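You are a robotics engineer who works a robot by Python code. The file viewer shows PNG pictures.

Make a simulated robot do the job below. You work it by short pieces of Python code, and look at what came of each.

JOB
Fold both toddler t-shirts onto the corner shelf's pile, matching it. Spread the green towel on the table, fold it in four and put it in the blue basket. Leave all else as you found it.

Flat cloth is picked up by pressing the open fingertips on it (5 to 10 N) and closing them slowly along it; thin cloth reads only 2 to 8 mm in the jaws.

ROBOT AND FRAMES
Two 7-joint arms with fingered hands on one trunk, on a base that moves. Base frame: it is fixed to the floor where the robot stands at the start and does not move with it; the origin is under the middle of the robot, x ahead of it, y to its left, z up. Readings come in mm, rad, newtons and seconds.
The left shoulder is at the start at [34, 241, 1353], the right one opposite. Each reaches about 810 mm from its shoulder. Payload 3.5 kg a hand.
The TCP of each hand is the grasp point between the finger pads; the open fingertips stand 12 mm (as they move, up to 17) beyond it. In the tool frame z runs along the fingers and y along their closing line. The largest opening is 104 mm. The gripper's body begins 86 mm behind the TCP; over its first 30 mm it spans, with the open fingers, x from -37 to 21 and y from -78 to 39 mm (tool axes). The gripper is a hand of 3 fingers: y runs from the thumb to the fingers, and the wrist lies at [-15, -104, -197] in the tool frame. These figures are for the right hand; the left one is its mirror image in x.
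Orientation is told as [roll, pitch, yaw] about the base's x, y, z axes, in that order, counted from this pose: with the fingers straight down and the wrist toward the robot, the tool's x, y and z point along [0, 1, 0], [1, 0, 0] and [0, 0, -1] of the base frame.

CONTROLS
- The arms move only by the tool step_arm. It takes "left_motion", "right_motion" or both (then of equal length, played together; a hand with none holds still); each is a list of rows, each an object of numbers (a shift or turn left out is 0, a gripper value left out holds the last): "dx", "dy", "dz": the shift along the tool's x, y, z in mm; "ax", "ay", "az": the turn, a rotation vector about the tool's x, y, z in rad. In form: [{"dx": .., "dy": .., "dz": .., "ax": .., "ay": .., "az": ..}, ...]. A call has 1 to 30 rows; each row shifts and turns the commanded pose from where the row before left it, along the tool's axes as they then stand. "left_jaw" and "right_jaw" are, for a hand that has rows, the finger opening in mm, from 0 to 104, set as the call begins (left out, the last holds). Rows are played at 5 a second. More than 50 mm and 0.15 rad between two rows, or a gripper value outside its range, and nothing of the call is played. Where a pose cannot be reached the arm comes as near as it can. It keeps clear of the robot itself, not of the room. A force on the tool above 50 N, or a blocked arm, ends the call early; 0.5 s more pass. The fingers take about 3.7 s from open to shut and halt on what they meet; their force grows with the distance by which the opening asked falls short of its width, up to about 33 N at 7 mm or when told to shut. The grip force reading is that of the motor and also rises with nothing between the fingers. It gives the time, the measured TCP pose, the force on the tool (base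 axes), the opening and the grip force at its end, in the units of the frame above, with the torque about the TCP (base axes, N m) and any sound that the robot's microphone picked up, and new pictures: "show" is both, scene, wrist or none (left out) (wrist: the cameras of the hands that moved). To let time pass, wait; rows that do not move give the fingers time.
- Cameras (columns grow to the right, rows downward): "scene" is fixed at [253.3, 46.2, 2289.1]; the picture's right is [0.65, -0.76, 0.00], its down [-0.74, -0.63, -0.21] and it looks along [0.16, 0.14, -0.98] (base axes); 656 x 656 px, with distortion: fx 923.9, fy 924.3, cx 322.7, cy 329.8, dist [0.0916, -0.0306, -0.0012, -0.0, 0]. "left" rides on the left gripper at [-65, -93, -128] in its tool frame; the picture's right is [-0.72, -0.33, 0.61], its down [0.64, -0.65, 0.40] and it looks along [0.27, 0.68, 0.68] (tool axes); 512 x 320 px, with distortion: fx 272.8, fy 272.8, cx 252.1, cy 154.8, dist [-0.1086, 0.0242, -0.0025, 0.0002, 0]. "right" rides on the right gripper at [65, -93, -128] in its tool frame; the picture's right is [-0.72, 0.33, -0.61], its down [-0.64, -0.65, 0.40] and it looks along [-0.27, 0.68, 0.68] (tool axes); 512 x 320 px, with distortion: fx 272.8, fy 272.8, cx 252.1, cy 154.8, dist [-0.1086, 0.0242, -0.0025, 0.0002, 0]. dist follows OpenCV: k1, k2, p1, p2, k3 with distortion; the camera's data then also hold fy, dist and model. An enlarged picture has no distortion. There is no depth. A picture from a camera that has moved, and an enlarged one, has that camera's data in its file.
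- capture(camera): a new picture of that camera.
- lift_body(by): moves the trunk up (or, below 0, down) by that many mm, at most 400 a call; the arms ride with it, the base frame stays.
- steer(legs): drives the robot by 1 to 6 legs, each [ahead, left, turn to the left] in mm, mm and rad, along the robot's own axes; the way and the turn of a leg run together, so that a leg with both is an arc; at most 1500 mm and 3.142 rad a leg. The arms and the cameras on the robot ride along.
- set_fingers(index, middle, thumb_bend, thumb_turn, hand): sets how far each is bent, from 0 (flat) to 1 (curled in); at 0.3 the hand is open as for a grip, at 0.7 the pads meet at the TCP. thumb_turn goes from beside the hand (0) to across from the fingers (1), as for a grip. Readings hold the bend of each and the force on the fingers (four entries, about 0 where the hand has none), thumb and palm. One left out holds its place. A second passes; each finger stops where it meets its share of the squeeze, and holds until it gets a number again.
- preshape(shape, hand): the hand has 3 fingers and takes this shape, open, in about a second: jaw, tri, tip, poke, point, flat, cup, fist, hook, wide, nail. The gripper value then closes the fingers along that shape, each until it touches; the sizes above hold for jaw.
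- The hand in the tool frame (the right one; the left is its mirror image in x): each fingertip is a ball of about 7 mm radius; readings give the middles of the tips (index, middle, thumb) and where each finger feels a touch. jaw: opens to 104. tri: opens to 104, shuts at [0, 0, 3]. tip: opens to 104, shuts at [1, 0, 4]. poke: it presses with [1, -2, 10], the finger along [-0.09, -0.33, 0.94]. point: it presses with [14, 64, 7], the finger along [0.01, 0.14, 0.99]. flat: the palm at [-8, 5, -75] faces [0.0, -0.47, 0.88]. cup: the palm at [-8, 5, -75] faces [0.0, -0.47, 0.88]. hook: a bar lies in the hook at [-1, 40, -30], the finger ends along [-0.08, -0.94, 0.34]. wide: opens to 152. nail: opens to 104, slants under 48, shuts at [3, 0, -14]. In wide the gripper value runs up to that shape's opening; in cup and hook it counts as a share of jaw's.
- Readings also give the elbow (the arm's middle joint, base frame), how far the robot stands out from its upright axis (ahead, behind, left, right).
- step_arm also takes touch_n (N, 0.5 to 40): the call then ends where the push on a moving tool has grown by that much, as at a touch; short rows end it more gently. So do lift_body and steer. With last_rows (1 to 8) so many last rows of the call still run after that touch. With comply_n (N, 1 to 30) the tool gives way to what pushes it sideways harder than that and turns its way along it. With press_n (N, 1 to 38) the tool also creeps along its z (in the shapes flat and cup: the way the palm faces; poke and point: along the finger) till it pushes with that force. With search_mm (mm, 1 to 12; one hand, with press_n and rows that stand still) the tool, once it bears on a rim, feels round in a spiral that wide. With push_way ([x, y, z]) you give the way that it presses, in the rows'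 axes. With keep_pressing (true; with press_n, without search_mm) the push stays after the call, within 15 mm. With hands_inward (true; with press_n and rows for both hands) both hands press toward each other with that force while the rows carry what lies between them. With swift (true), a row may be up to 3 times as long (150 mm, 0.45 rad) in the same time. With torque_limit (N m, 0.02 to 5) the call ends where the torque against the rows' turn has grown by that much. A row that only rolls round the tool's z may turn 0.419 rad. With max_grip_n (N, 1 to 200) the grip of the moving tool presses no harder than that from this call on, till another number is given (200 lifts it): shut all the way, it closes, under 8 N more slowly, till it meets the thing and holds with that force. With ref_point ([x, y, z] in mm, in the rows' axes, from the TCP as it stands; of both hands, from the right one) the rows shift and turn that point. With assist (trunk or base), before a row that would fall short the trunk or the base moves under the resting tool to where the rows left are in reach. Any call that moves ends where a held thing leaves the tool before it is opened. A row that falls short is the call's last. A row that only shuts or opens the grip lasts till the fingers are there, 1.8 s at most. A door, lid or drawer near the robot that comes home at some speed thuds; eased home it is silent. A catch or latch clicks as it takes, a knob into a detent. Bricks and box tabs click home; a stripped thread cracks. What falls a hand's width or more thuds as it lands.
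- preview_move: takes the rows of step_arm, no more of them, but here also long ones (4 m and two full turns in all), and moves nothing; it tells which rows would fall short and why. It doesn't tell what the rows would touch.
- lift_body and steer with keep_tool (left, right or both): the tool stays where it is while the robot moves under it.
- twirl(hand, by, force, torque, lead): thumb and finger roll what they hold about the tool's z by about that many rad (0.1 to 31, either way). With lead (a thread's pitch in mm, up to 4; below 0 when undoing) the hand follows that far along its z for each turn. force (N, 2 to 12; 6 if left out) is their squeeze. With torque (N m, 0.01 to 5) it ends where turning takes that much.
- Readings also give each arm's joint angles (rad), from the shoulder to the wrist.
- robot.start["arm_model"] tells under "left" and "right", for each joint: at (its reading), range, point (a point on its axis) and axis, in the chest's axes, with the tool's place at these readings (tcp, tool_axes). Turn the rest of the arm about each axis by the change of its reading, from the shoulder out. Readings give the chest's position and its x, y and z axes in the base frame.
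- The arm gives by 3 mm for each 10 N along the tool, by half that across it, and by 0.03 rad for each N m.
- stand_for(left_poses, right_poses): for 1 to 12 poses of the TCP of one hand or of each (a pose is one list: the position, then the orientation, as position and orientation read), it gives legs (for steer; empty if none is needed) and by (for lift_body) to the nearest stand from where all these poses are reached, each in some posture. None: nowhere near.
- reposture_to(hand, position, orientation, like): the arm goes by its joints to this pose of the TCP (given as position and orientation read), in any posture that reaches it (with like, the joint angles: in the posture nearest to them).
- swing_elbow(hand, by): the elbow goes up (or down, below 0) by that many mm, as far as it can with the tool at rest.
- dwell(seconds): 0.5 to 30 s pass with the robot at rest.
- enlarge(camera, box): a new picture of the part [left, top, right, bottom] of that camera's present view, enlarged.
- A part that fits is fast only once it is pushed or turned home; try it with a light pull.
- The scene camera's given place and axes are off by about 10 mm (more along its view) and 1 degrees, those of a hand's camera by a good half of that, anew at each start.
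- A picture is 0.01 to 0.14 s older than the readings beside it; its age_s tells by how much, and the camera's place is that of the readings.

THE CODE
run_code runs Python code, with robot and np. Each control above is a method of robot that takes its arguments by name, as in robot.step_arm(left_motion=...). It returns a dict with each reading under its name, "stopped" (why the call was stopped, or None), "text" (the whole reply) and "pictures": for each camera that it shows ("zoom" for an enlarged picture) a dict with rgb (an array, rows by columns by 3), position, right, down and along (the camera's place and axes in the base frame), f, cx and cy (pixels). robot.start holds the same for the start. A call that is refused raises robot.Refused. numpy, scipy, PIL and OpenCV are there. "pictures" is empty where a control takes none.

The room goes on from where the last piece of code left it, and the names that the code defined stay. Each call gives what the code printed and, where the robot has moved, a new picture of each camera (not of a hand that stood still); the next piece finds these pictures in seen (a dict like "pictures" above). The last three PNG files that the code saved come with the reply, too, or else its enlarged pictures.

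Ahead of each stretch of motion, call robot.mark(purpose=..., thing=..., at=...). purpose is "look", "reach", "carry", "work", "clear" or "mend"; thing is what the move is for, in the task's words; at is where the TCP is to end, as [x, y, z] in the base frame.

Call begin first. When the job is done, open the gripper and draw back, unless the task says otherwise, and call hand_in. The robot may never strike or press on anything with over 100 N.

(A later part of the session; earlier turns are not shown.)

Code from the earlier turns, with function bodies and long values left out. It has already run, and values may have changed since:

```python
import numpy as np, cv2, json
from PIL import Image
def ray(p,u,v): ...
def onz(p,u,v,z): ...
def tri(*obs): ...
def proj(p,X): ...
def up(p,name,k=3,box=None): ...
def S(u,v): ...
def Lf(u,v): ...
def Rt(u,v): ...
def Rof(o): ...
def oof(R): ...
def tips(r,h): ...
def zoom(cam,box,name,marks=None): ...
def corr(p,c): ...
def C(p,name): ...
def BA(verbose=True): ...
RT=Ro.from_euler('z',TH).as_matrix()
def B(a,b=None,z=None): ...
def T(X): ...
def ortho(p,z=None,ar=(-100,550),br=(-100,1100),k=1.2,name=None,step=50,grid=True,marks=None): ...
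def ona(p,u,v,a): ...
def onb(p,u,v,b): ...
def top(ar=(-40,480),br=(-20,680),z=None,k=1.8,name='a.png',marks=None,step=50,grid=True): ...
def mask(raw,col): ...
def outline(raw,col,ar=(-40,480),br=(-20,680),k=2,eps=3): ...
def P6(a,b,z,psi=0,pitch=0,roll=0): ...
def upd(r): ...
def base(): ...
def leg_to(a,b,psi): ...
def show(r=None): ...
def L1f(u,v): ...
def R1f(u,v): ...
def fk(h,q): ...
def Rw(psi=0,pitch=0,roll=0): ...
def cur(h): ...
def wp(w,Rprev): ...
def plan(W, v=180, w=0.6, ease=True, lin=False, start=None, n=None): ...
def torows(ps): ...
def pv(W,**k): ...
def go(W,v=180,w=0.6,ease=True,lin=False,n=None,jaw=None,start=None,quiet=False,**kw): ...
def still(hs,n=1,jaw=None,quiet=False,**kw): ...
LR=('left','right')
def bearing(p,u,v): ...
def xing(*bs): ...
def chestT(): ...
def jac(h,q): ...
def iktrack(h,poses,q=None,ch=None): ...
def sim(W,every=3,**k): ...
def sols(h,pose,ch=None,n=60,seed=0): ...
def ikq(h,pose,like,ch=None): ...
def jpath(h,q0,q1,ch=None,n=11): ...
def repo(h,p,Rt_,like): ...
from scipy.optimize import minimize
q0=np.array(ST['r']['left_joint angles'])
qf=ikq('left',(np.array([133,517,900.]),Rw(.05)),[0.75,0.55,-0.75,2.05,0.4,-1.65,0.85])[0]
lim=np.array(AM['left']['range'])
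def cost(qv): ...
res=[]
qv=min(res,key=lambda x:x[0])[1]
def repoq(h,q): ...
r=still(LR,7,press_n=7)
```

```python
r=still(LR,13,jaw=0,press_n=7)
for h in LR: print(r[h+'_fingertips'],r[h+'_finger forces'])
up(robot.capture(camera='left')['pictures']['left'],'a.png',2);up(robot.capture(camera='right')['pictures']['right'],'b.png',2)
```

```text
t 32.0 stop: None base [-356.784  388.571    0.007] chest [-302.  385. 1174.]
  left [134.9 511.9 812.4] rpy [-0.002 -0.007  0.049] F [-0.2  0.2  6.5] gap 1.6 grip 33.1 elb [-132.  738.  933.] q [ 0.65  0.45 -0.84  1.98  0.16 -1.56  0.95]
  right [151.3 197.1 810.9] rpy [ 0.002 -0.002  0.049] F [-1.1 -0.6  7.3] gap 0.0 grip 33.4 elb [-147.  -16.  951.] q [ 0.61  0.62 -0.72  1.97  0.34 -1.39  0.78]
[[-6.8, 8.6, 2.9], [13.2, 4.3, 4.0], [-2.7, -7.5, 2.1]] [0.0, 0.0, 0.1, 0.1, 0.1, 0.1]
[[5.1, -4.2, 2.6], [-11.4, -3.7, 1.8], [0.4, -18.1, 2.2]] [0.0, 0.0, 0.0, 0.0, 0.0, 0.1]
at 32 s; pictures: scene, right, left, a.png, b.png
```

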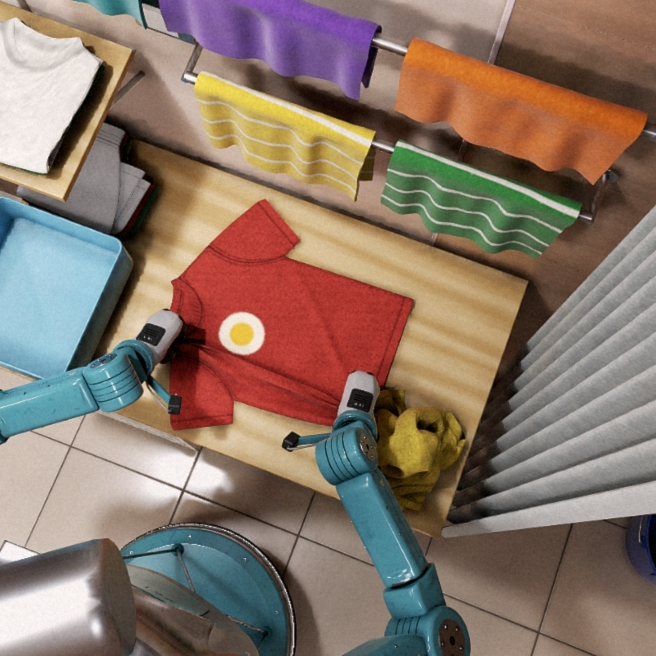

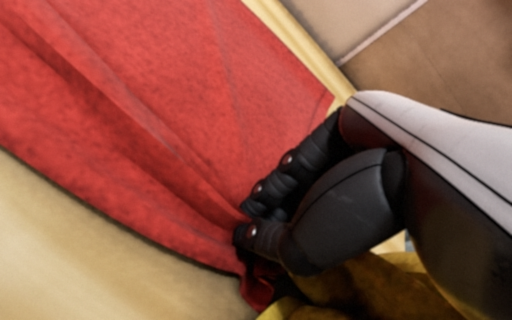

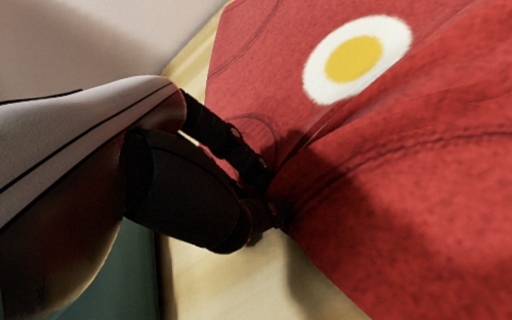

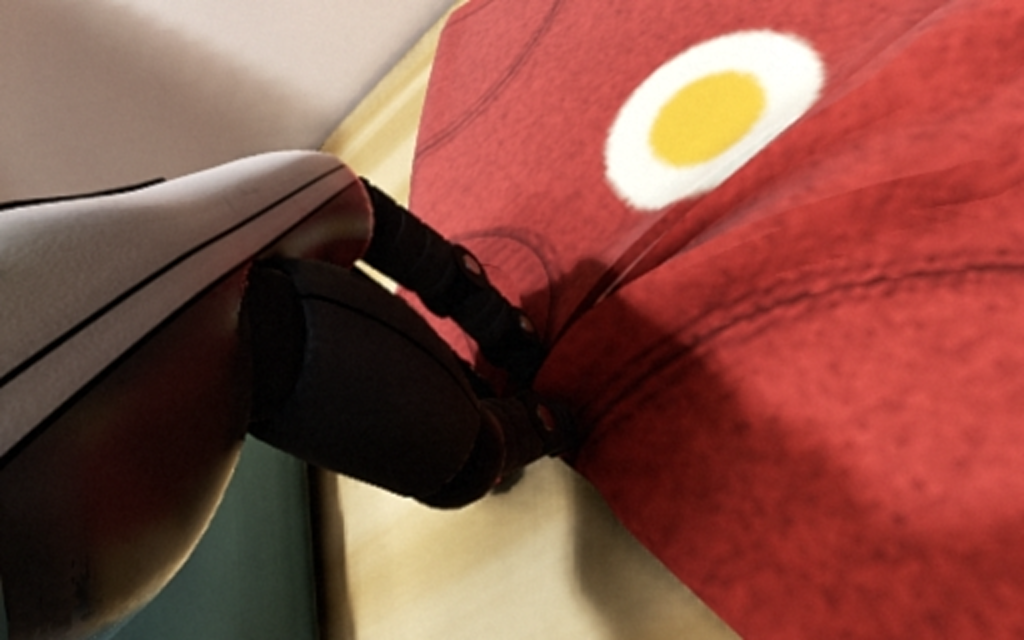

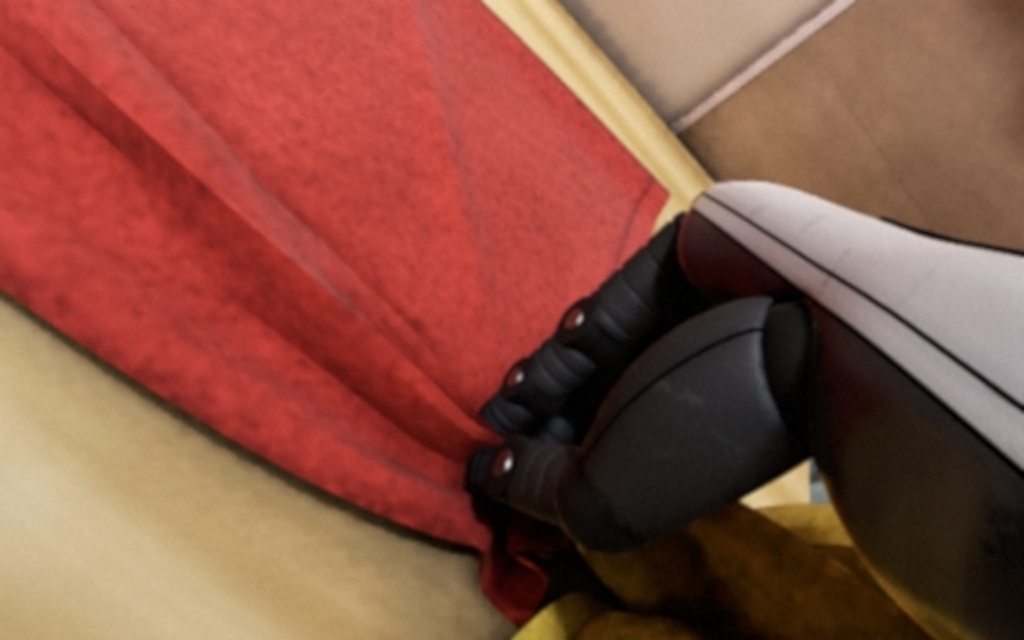

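```python
robot.mark(purpose='work',thing='red toddler t-shirt: turn it face down with the first side folded in',at=list(B(80,235,1120)))
r=go({'left':[(135,513,850,.05),(128,530,960,.02),(80,552,1120,0,-.15)],'right':[(150,197,850,.05),(134,214,960,.02),(80,236,1120,0,-.15)]},v=130)
up(robot.capture(camera='left')['pictures']['left'],'a.png',2);up(robot.capture(camera='right')['pictures']['right'],'b.png',2)
zoom('scene',[20,230,440,560],'c.png');
```

```text
t 36.0 stop: None base [-356.878  388.604    0.007] chest [-301.  385. 1174.]
  left [  81.2  552.7 1117.5] rpy [-0.    -0.143 -0.   ] F [-1.   0.5 -0.7] gap 1.1 grip 32.7 elb [ -44.  812. 1161.] q [ 1.61  0.74 -0.89  2.38  1.1  -1.99  1.31]
  right [  81.2  236.  1116. ] rpy [-0.002 -0.145  0.004] F [-0.7 -0.5 -1.2] gap 0.0 grip 33.0 elb [ -31.  -28. 1170.] q [ 1.66  0.69 -0.95  2.37  1.09 -2.    1.37]
at 37 s; pictures: scene, right, left, a.png, b.png, c.png
```

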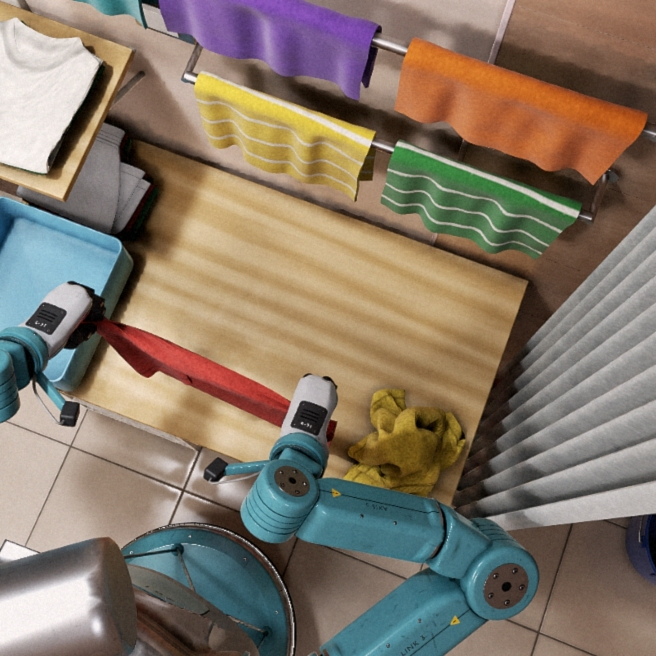

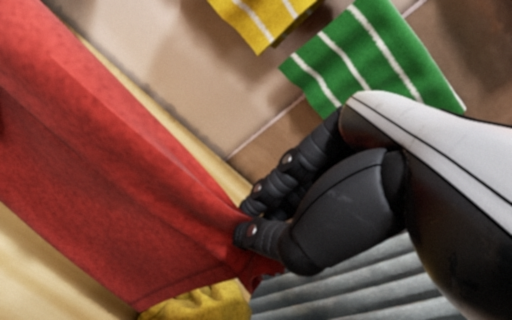

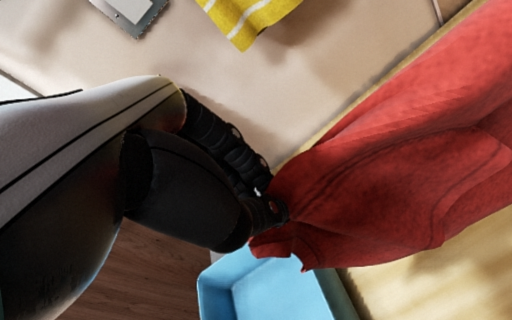

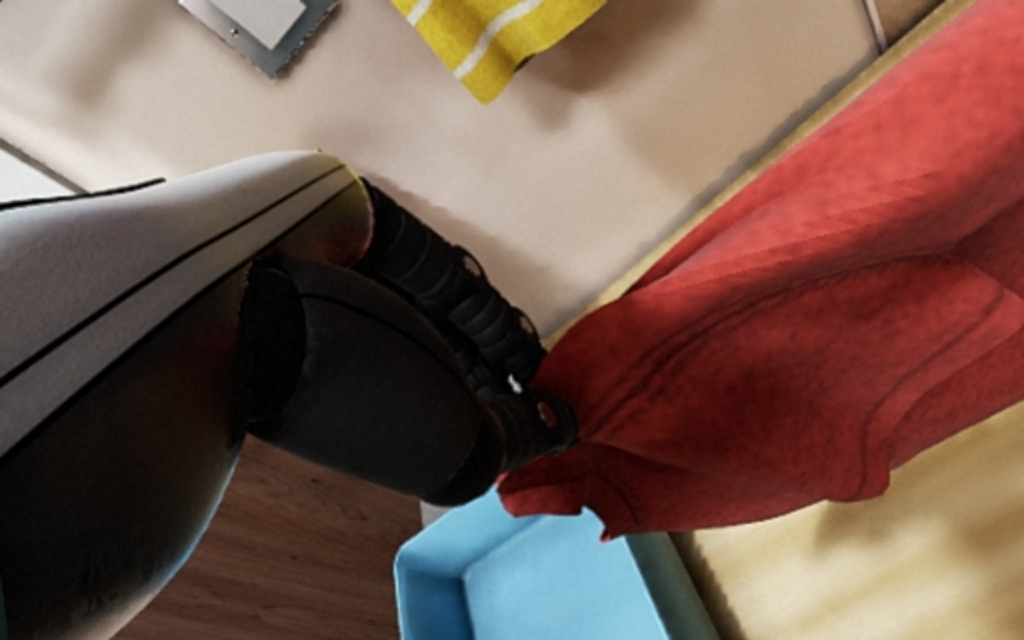

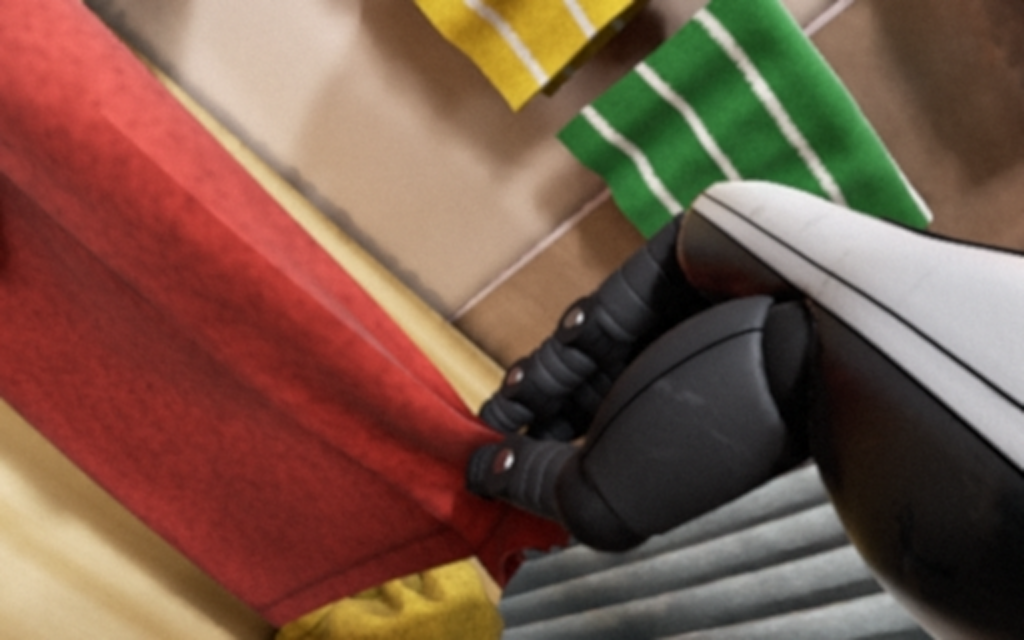

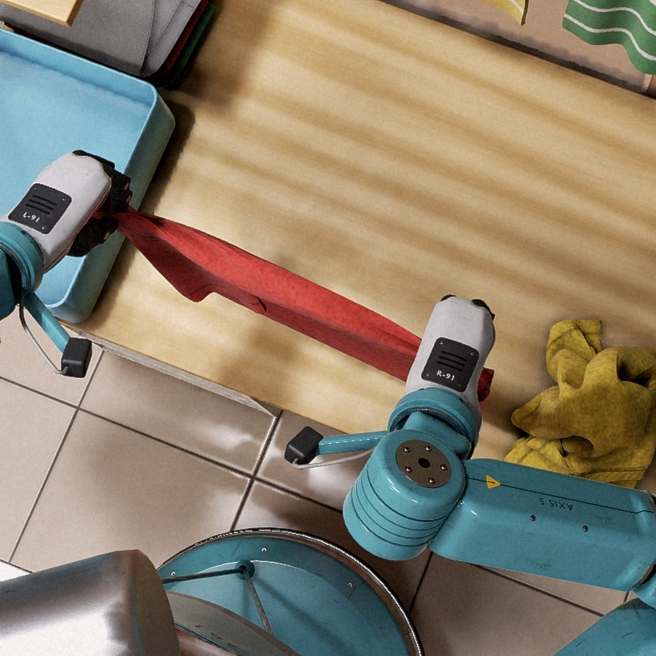

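```python
W={'left':[(215,553,972,0,-.15),(345,553,838,0,-.15),(385,553,822,0,-.15)],'right':[(215,234,972,0,-.15),(345,234,838,0,-.15),(385,234,822,0,-.15)]}
p=pv(W)
if 'short' not in p['text'].split('fingertips')[0] or 'no row' in p['text']:
    robot.mark(purpose='work',thing='red toddler t-shirt: lay face down, first side folded',at=list(B(385,234,822)))
    r=go(W,v=130);top();
```

```text
13 rows: every row is in reach
left fingertips at the last pose, as now bent (base frame): [[570.0, 580.0, 820.0], [561.0, 594.0, 818.0], [554.0, 578.0, 818.0]]
right fingertips at the last pose, as now bent (base frame): [[659.0, 287.0, 820.0], [664.0, 271.0, 820.0], [647.0, 278.0, 818.0]]
t 42.4 stop: None base [-356.878  388.604    0.007] chest [-301.  385. 1173.]
  left [384.5 552.2 822.1] rpy [-0.002 -0.152  0.   ] F [-1.7  0.1  0.4] gap 1.1 grip 32.8 elb [  -3.  668. 1059.] q [ 1.32  0.23 -1.27  0.73  0.65 -0.73  0.74]
  right [385.6 232.8 823.4] rpy [ 0.002 -0.152  0.   ] F [-0.1  0.3 -0.6] gap 0.0 grip 33.2 elb [   2.  109. 1065.] q [ 1.35  0.21 -1.35  0.72  0.68 -0.73  0.8 ]
at 43 s; pictures: scene, right, left, a.png
```

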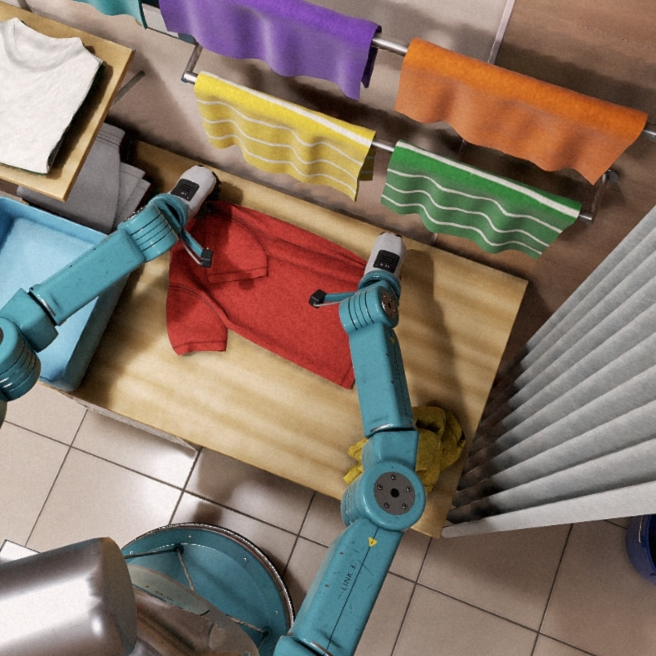

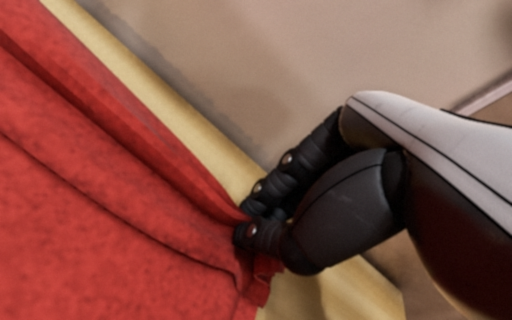

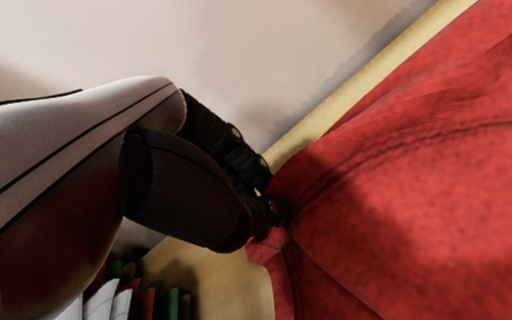

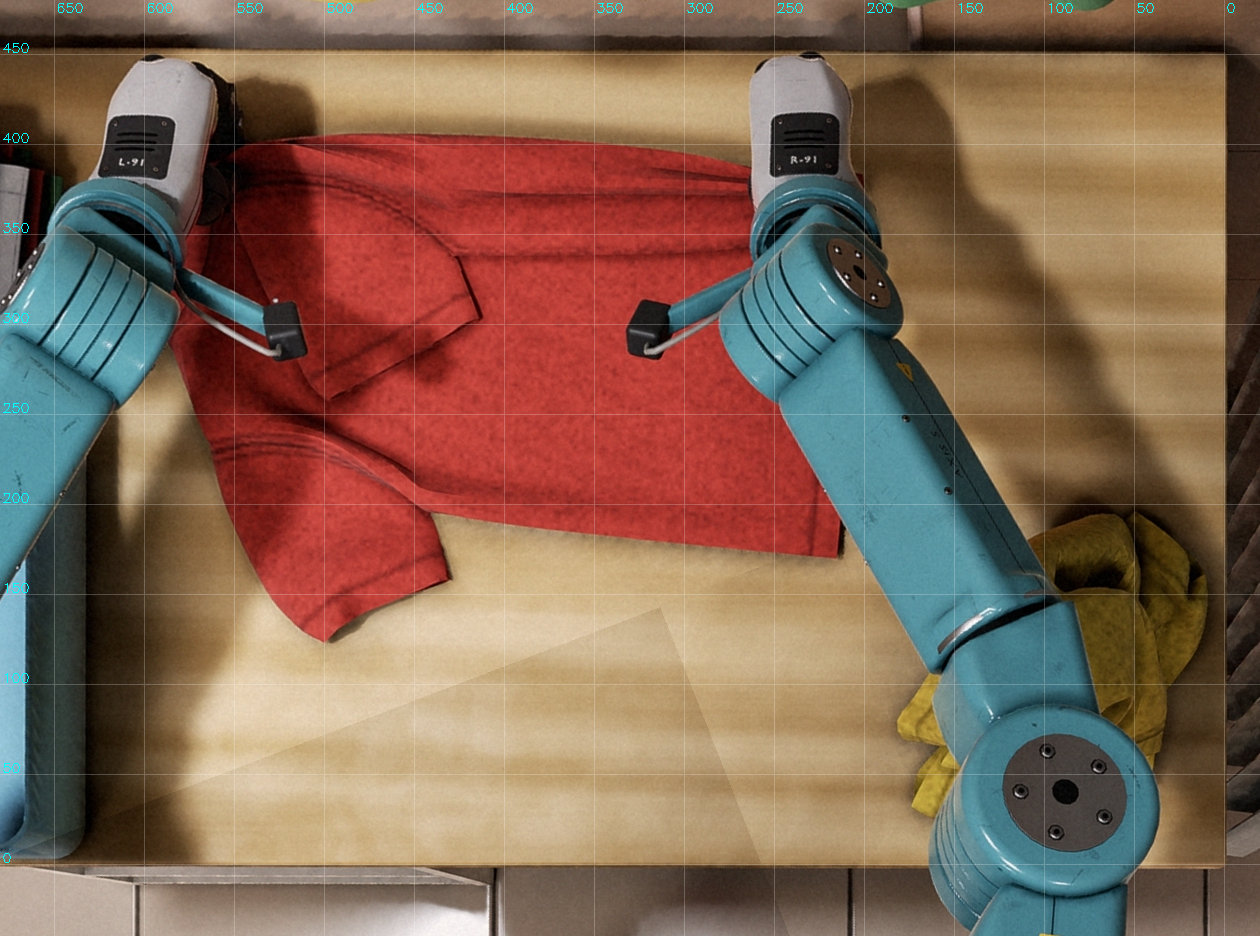

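```python
robot.mark(purpose='clear',thing='red toddler t-shirt',at=list(B(385,234,870)))
r=still(LR,6,jaw=36,quiet=True)
r=go({'left':[(387,553,860,0,-.15),(300,556,905,0,-.08),(150,560,900,0,0)],'right':[(388,233,860,0,-.15),(300,225,905,0,-.08),(130,215,900,0,0)]},v=170)
raw=top(k=2);print(outline(raw,'red').round(0).tolist())
```

```text
t 47.5 stop: None base [-356.878  388.604    0.007] chest [-301.  385. 1174.]
  left [150.2 560.5 900.1] rpy [-0.002  0.     0.004] F [-0.1  1.2  0.6] gap 38.2 grip 0.1 elb [ -76.  827. 1078.] q [ 1.27  0.82 -1.29  2.1   0.67 -1.44  1.23]
  right [130.6 215.9 899.7] rpy [-0.    -0.005  0.002] F [-0.2  0.5 -0.4] gap 37.7 grip 0.0 elb [ -74.  -61. 1085.] q [ 1.3   0.84 -1.36  2.18  0.65 -1.47  1.31]
[[388.0, 592.0], [367.0, 582.0], [349.0, 580.0], [325.0, 584.0], [301.0, 598.0], [283.0, 583.0], [195.0, 553.0], [160.0, 536.0], [126.0, 506.0], [124.0, 500.0], [140.0, 480.0], [160.0, 430.0], [196.0, 440.0], [176.0, 251.0], [189.0, 250.0], [200.0, 242.0], [202.0, 220.0], [212.0, 218.0], [214.0, 211.0], [356.0, 200.0], [399.0, 202.0], [414.0, 396.0], [415.0, 476.0], [408.0, 572.0], [405.0, 580.0]]
at 48 s; pictures: scene, right, left, a.png
```

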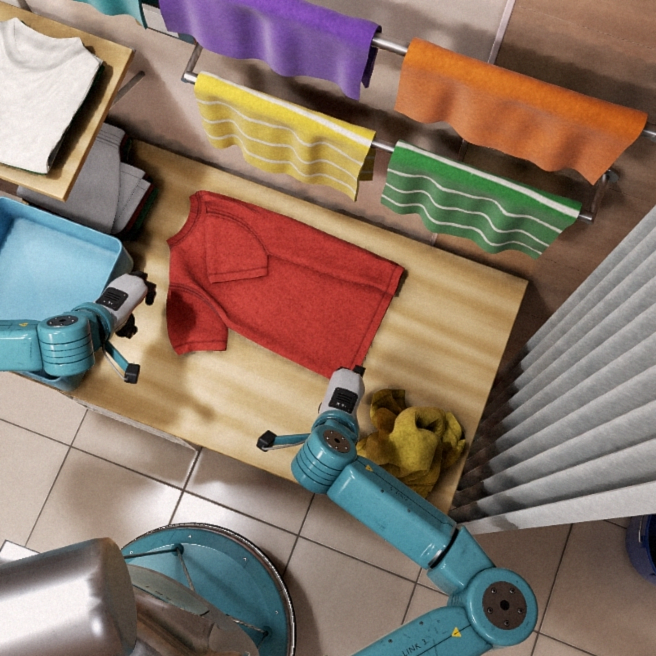

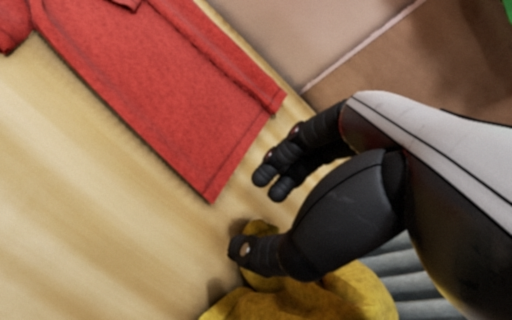

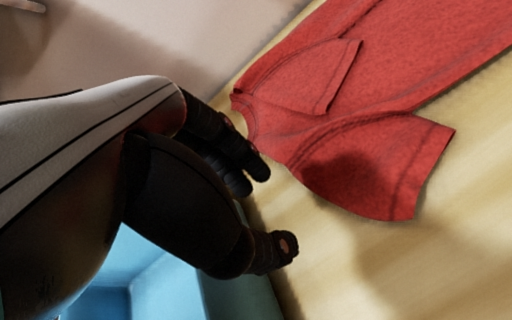

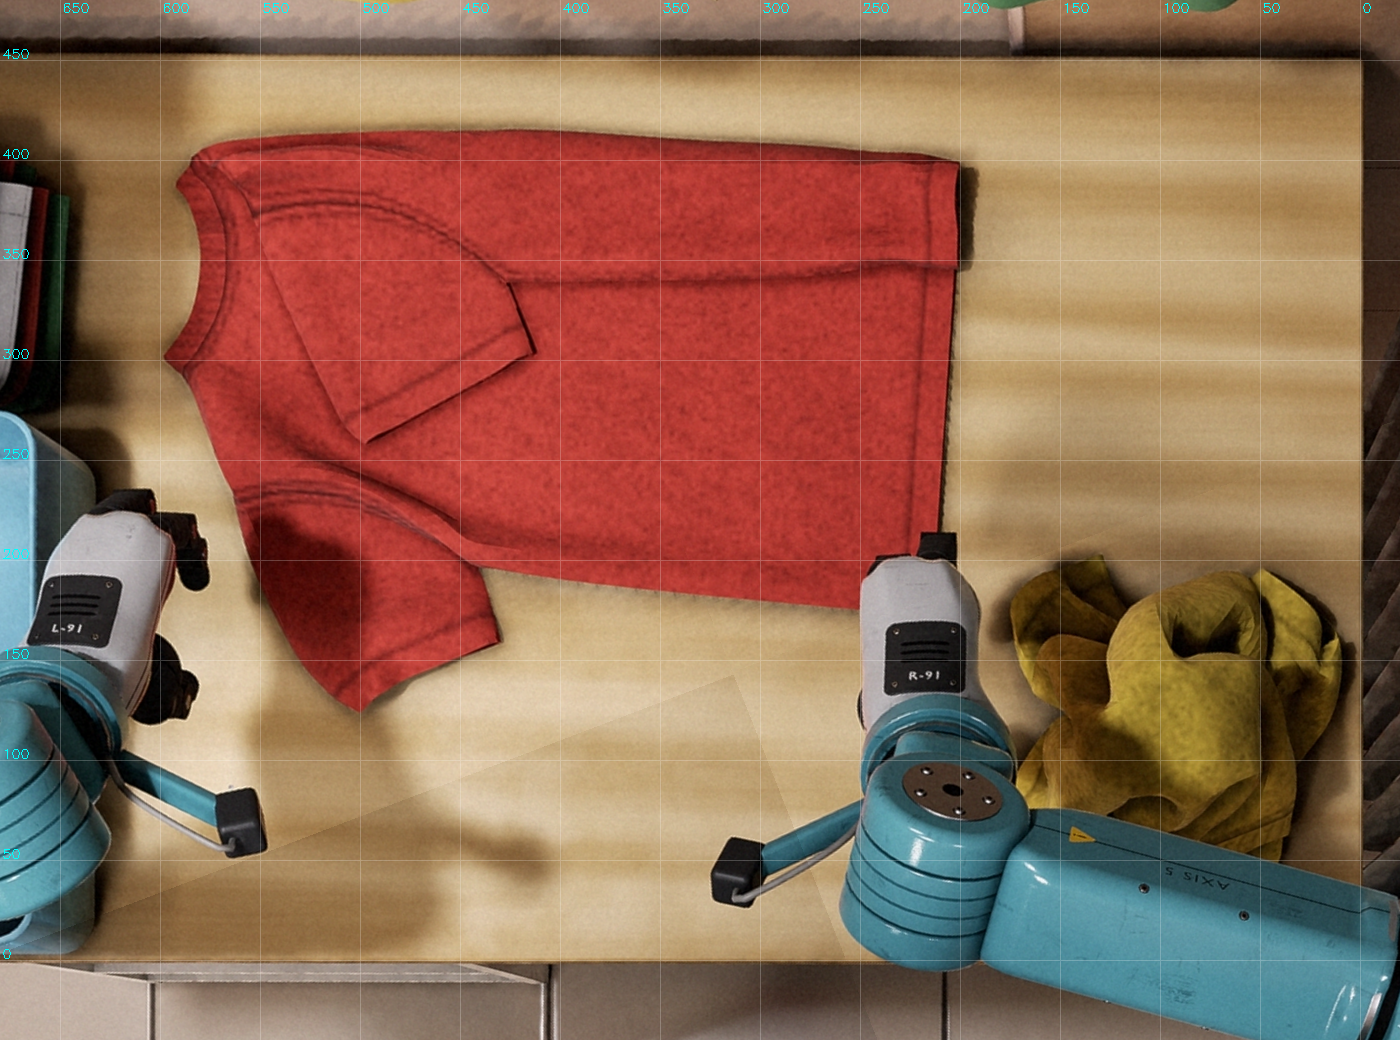

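```python
def pinch(hs,n=5,f=7,nc=9):
    r=still(hs,n,press_n=f,quiet=True)
    for i in range(4):
        if r['stopped'] or all(r[h+'_ft_force'][2]>f*.6 for h in hs): break
        r=still(hs,3,press_n=f,quiet=True)
    print('pressed',[(round(r[h+'_position'][2],1),r[h+'_ft_force'][2]) for h in hs])
    if r['stopped']: return r
    r=still(hs,nc,jaw=0,press_n=f)
    for h in hs: print(h,r[h+'_fingertips'])
    return r
def hands(k=2):
    ims=[cv2.resize(robot.capture(camera=h)['pictures'][h]['rgb'],None,fx=1.5,fy=1.5,interpolation=cv2.INTER_CUBIC) for h in LR]
    Image.fromarray(np.hstack(ims)).save('h.png')
robot.mark(purpose='reach',thing='red toddler t-shirt, near sleeve and hem corner',at=list(B(198,233,812)))
r=go({'left':[(157,495,860,0),(158,488,820,0)],'right':[(192,231,860,-.06),(198,233,820,-.06)]},v=130,jaw=30)
r=pinch(LR)
raw=top(k=2);hands()
```

```text
t 49.2 stop: None base [-356.878  388.604    0.007] chest [-301.  385. 1173.]
  left [157.8 487.2 819.8] rpy [-0.002  0.004 -0.005] F [0.2 0.8 0.7] gap 29.2 grip 0.0 elb [ -51.  762. 1030.] q [ 1.16  0.56 -1.4   1.88  0.46 -1.4   1.33]
  right [197.5 233.4 819.7] rpy [-0.002  0.002 -0.061] F [ 0.5  0.2 -1.1] gap 28.4 grip 0.0 elb [ -51.  -13. 1049.] q [ 1.22  0.64 -1.42  1.78  0.53 -1.28  1.3 ]
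pressed [(812.5, 8.6), (811.9, 7.1)]
t 54.5 stop: None base [-356.878  388.604    0.007] chest [-302.  385. 1173.]
  left [158.4 486.8 812.4] rpy [-0.005 -0.004 -0.007] F [-0.   0.2  6.9] gap 0.0 grip 33.6 elb [ -53.  761. 1025.] q [ 1.15  0.56 -1.41  1.87  0.44 -1.37  1.33]
  right [198.1 232.8 811.3] rpy [-0.    -0.003 -0.061] F [-0.4 -0.1  7.6] gap 0.0 grip 33.3 elb [ -53.  -12. 1044.] q [ 1.2   0.64 -1.42  1.76  0.5  -1.26  1.3 ]
left [[-6.7, 8.0, 4.3], [10.8, 3.5, 3.1], [0.5, -5.3, 3.7]]
right [[5.8, -0.4, 3.2], [-11.1, -1.9, 2.5], [0.5, -12.6, 2.6]]
at 55 s; pictures: scene, right, left, a.png, h.png
```

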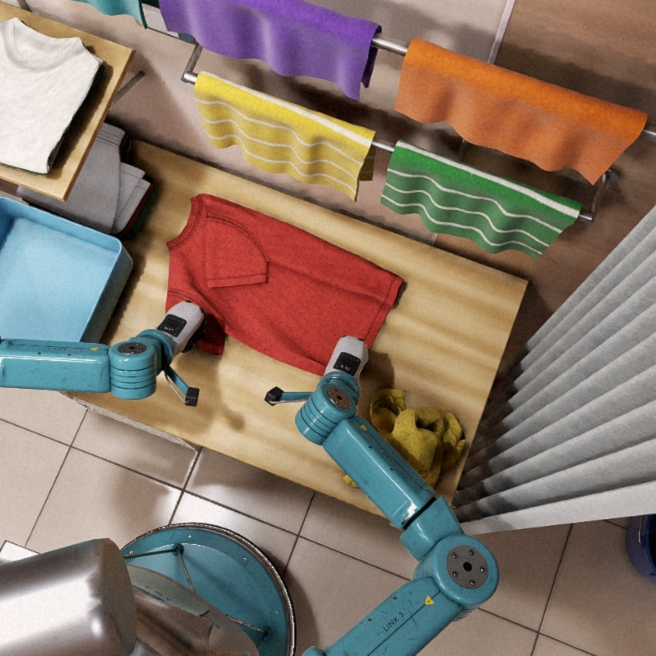

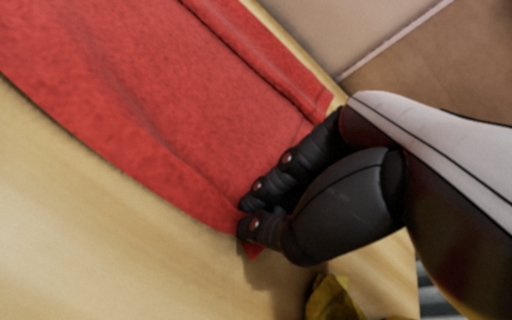

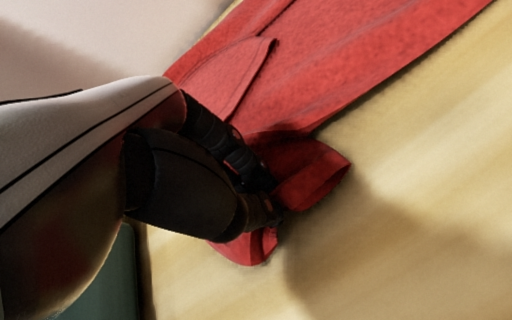

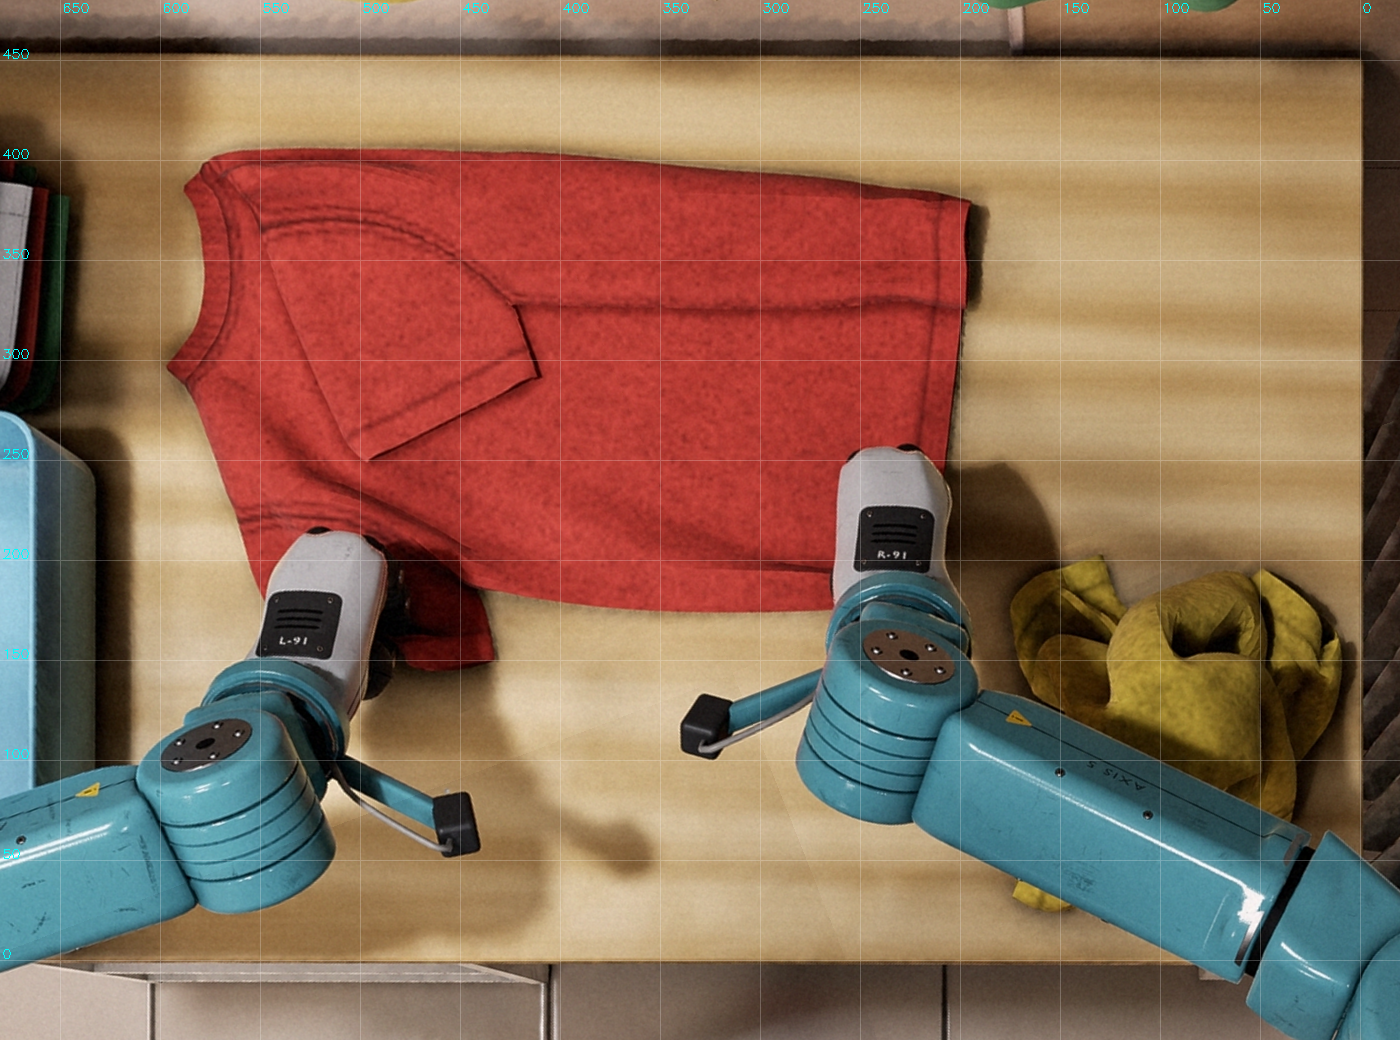

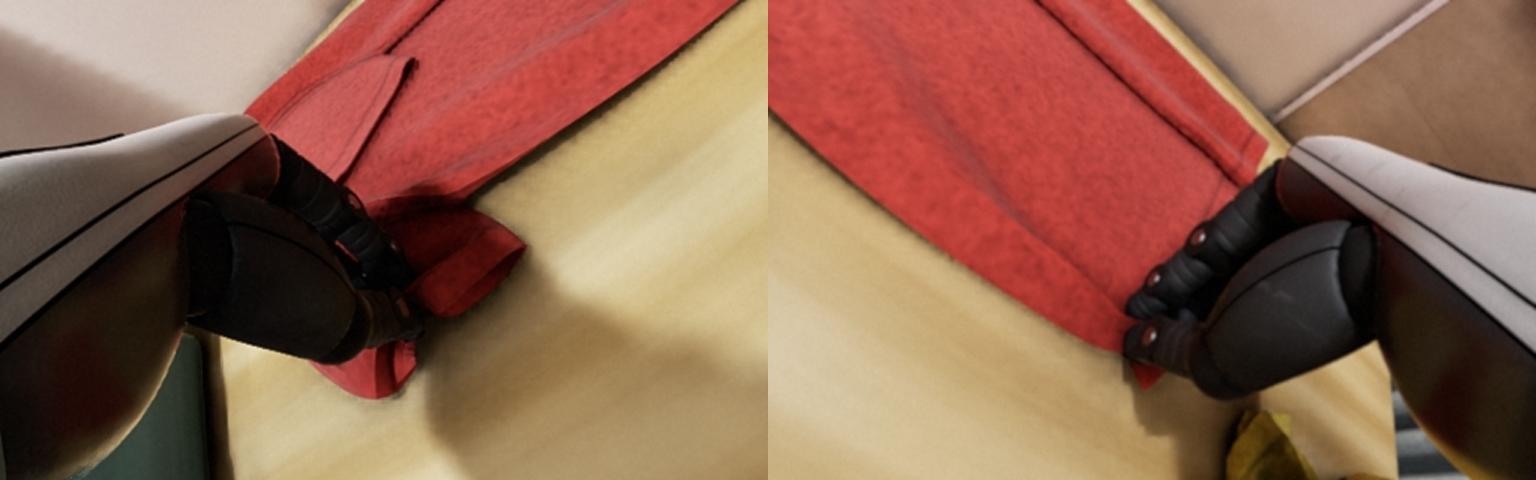

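```python
robot.mark(purpose='work',thing='red toddler t-shirt: fold second side in',at=list(B(322,475,828)))
r=go({'left':[(158,487,830),(180,486,865),(240,481,885),(298,477,860),(324,475,829)],'right':[(198,233,820),(205,232,834),(224,231,844),(240,230,836),(247,229,824)]},v=100)
raw=top(k=2);hands()
```

```text
t 57.9 stop: None base [-356.878  388.604    0.007] chest [-301.  385. 1173.]
  left [323.1 476.5 824. ] rpy [ 0.002  0.002 -0.005] F [-0.8  0.6  1. ] gap 0.0 grip 33.5 elb [  -3.  658. 1056.] q [ 1.31  0.2  -1.3   0.98  0.65 -1.04  0.88]
  right [246.1 228.9 819.2] rpy [-0.002  0.002 -0.061] F [-0.2  0.5  1.3] gap 0.0 grip 33.0 elb [ -38.    8. 1050.] q [ 1.24  0.56 -1.38  1.55  0.58 -1.19  1.17]
at 60 s; pictures: scene, right, left, a.png, h.png
```

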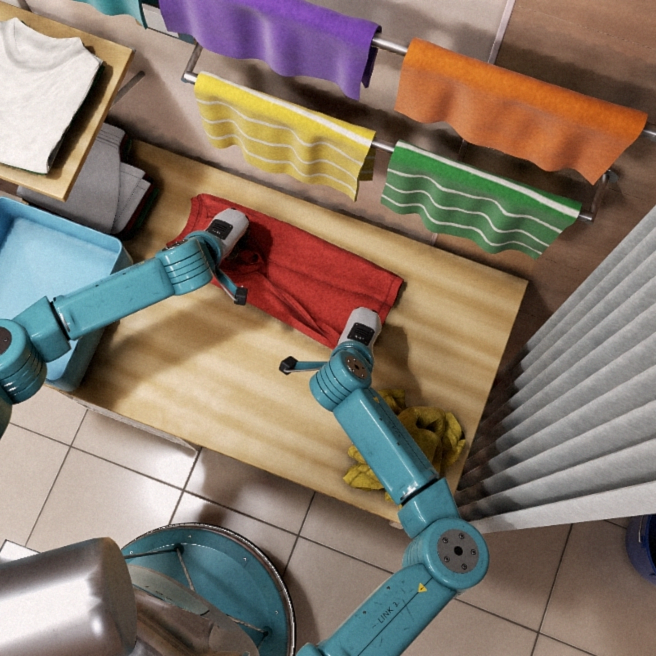

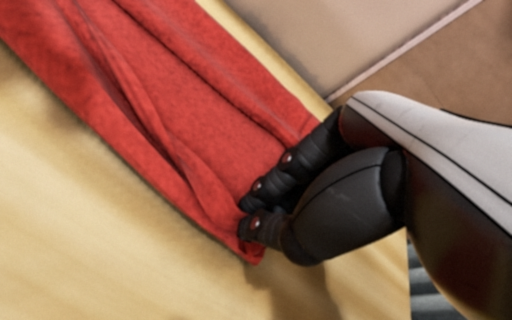

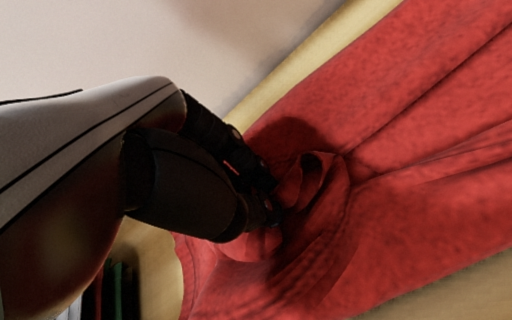

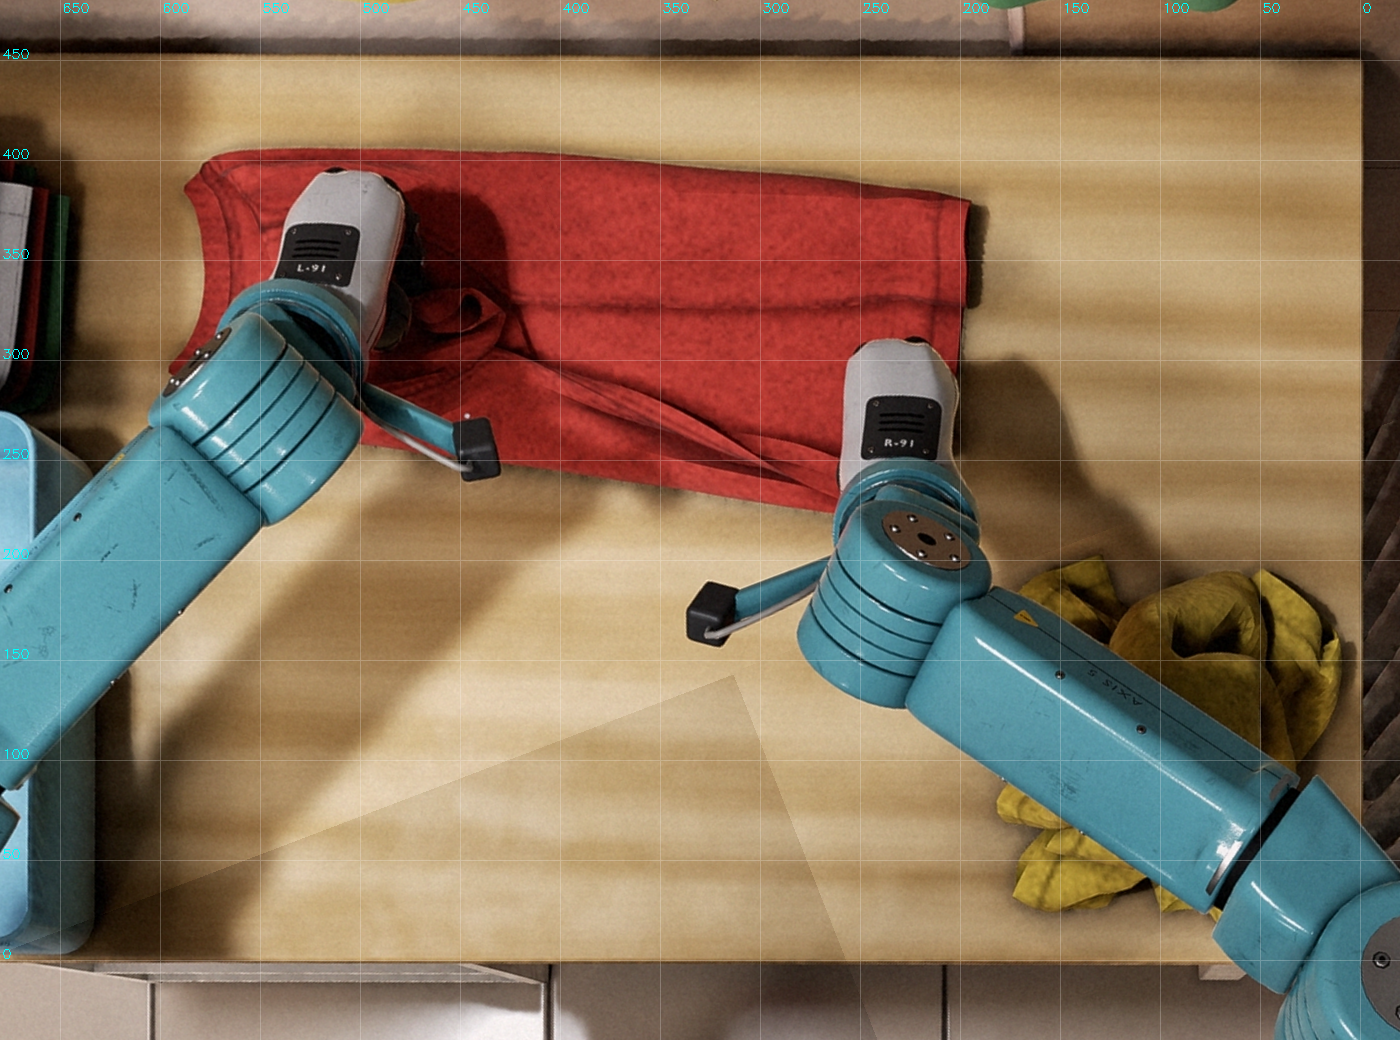

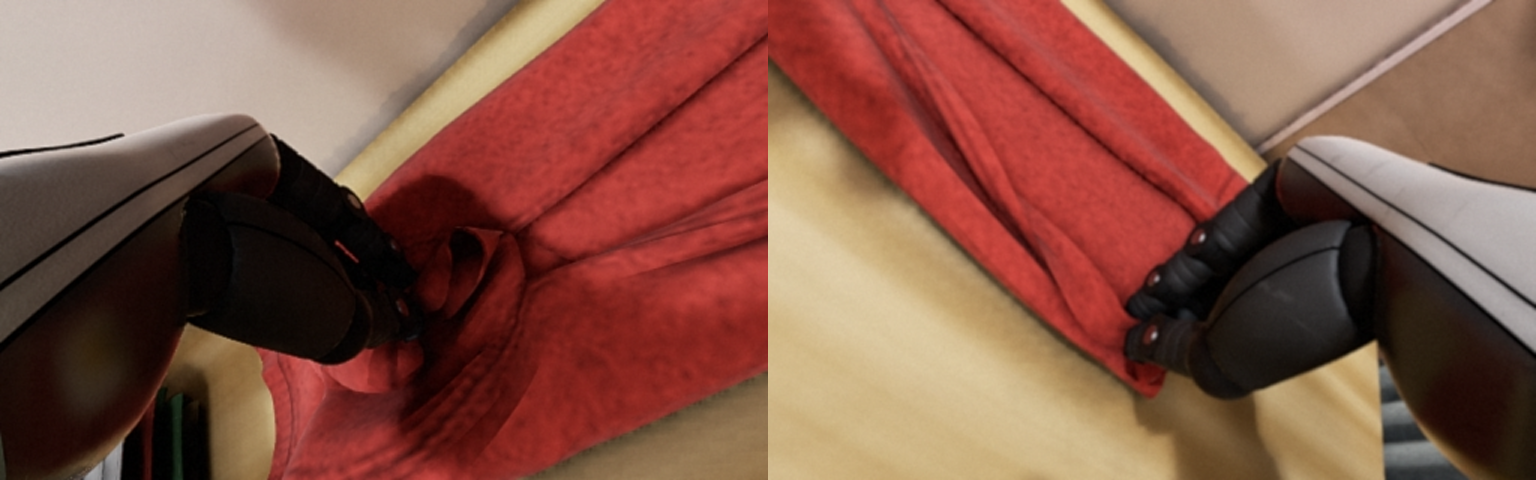

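```python
robot.mark(purpose='clear',thing='red toddler t-shirt',at=list(B(340,476,870)))
r=still(LR,4,jaw=24,quiet=True)
r=go({'left':[(338,476,836),(345,480,875),(250,530,920),(130,560,920)],'right':[(262,229,829),(270,226,870),(210,220,910),(110,215,915)]},v=160)
raw=top(k=2);hands();print(outline(raw,'red').round(0).tolist())
```

```text
t 64.9 stop: None base [-356.784  388.571    0.007] chest [-300.  385. 1173.]
  left [131.1 559.8 920.5] rpy [ 0.002 -0.003 -0.005] F [0.2 0.3 0.1] gap 25.7 grip 0.1 elb [ -78.  832. 1084.] q [ 1.29  0.84 -1.26  2.2   0.7  -1.52  1.25]
  right [110.4 214.3 914.9] rpy [-0.002  0.002 -0.061] F [ 0.5  0.  -1.2] gap 24.8 grip 0.0 elb [ -73.  -61. 1087.] q [ 1.31  0.84 -1.33  2.27  0.67 -1.59  1.4 ]
[[388.0, 588.0], [364.0, 580.0], [333.0, 578.0], [294.0, 596.0], [262.0, 558.0], [216.0, 212.0], [223.0, 208.0], [333.0, 196.0], [380.0, 196.0], [392.0, 282.0], [406.0, 468.0], [404.0, 566.0]]
at 65 s; pictures: scene, right, left, a.png, h.png
```

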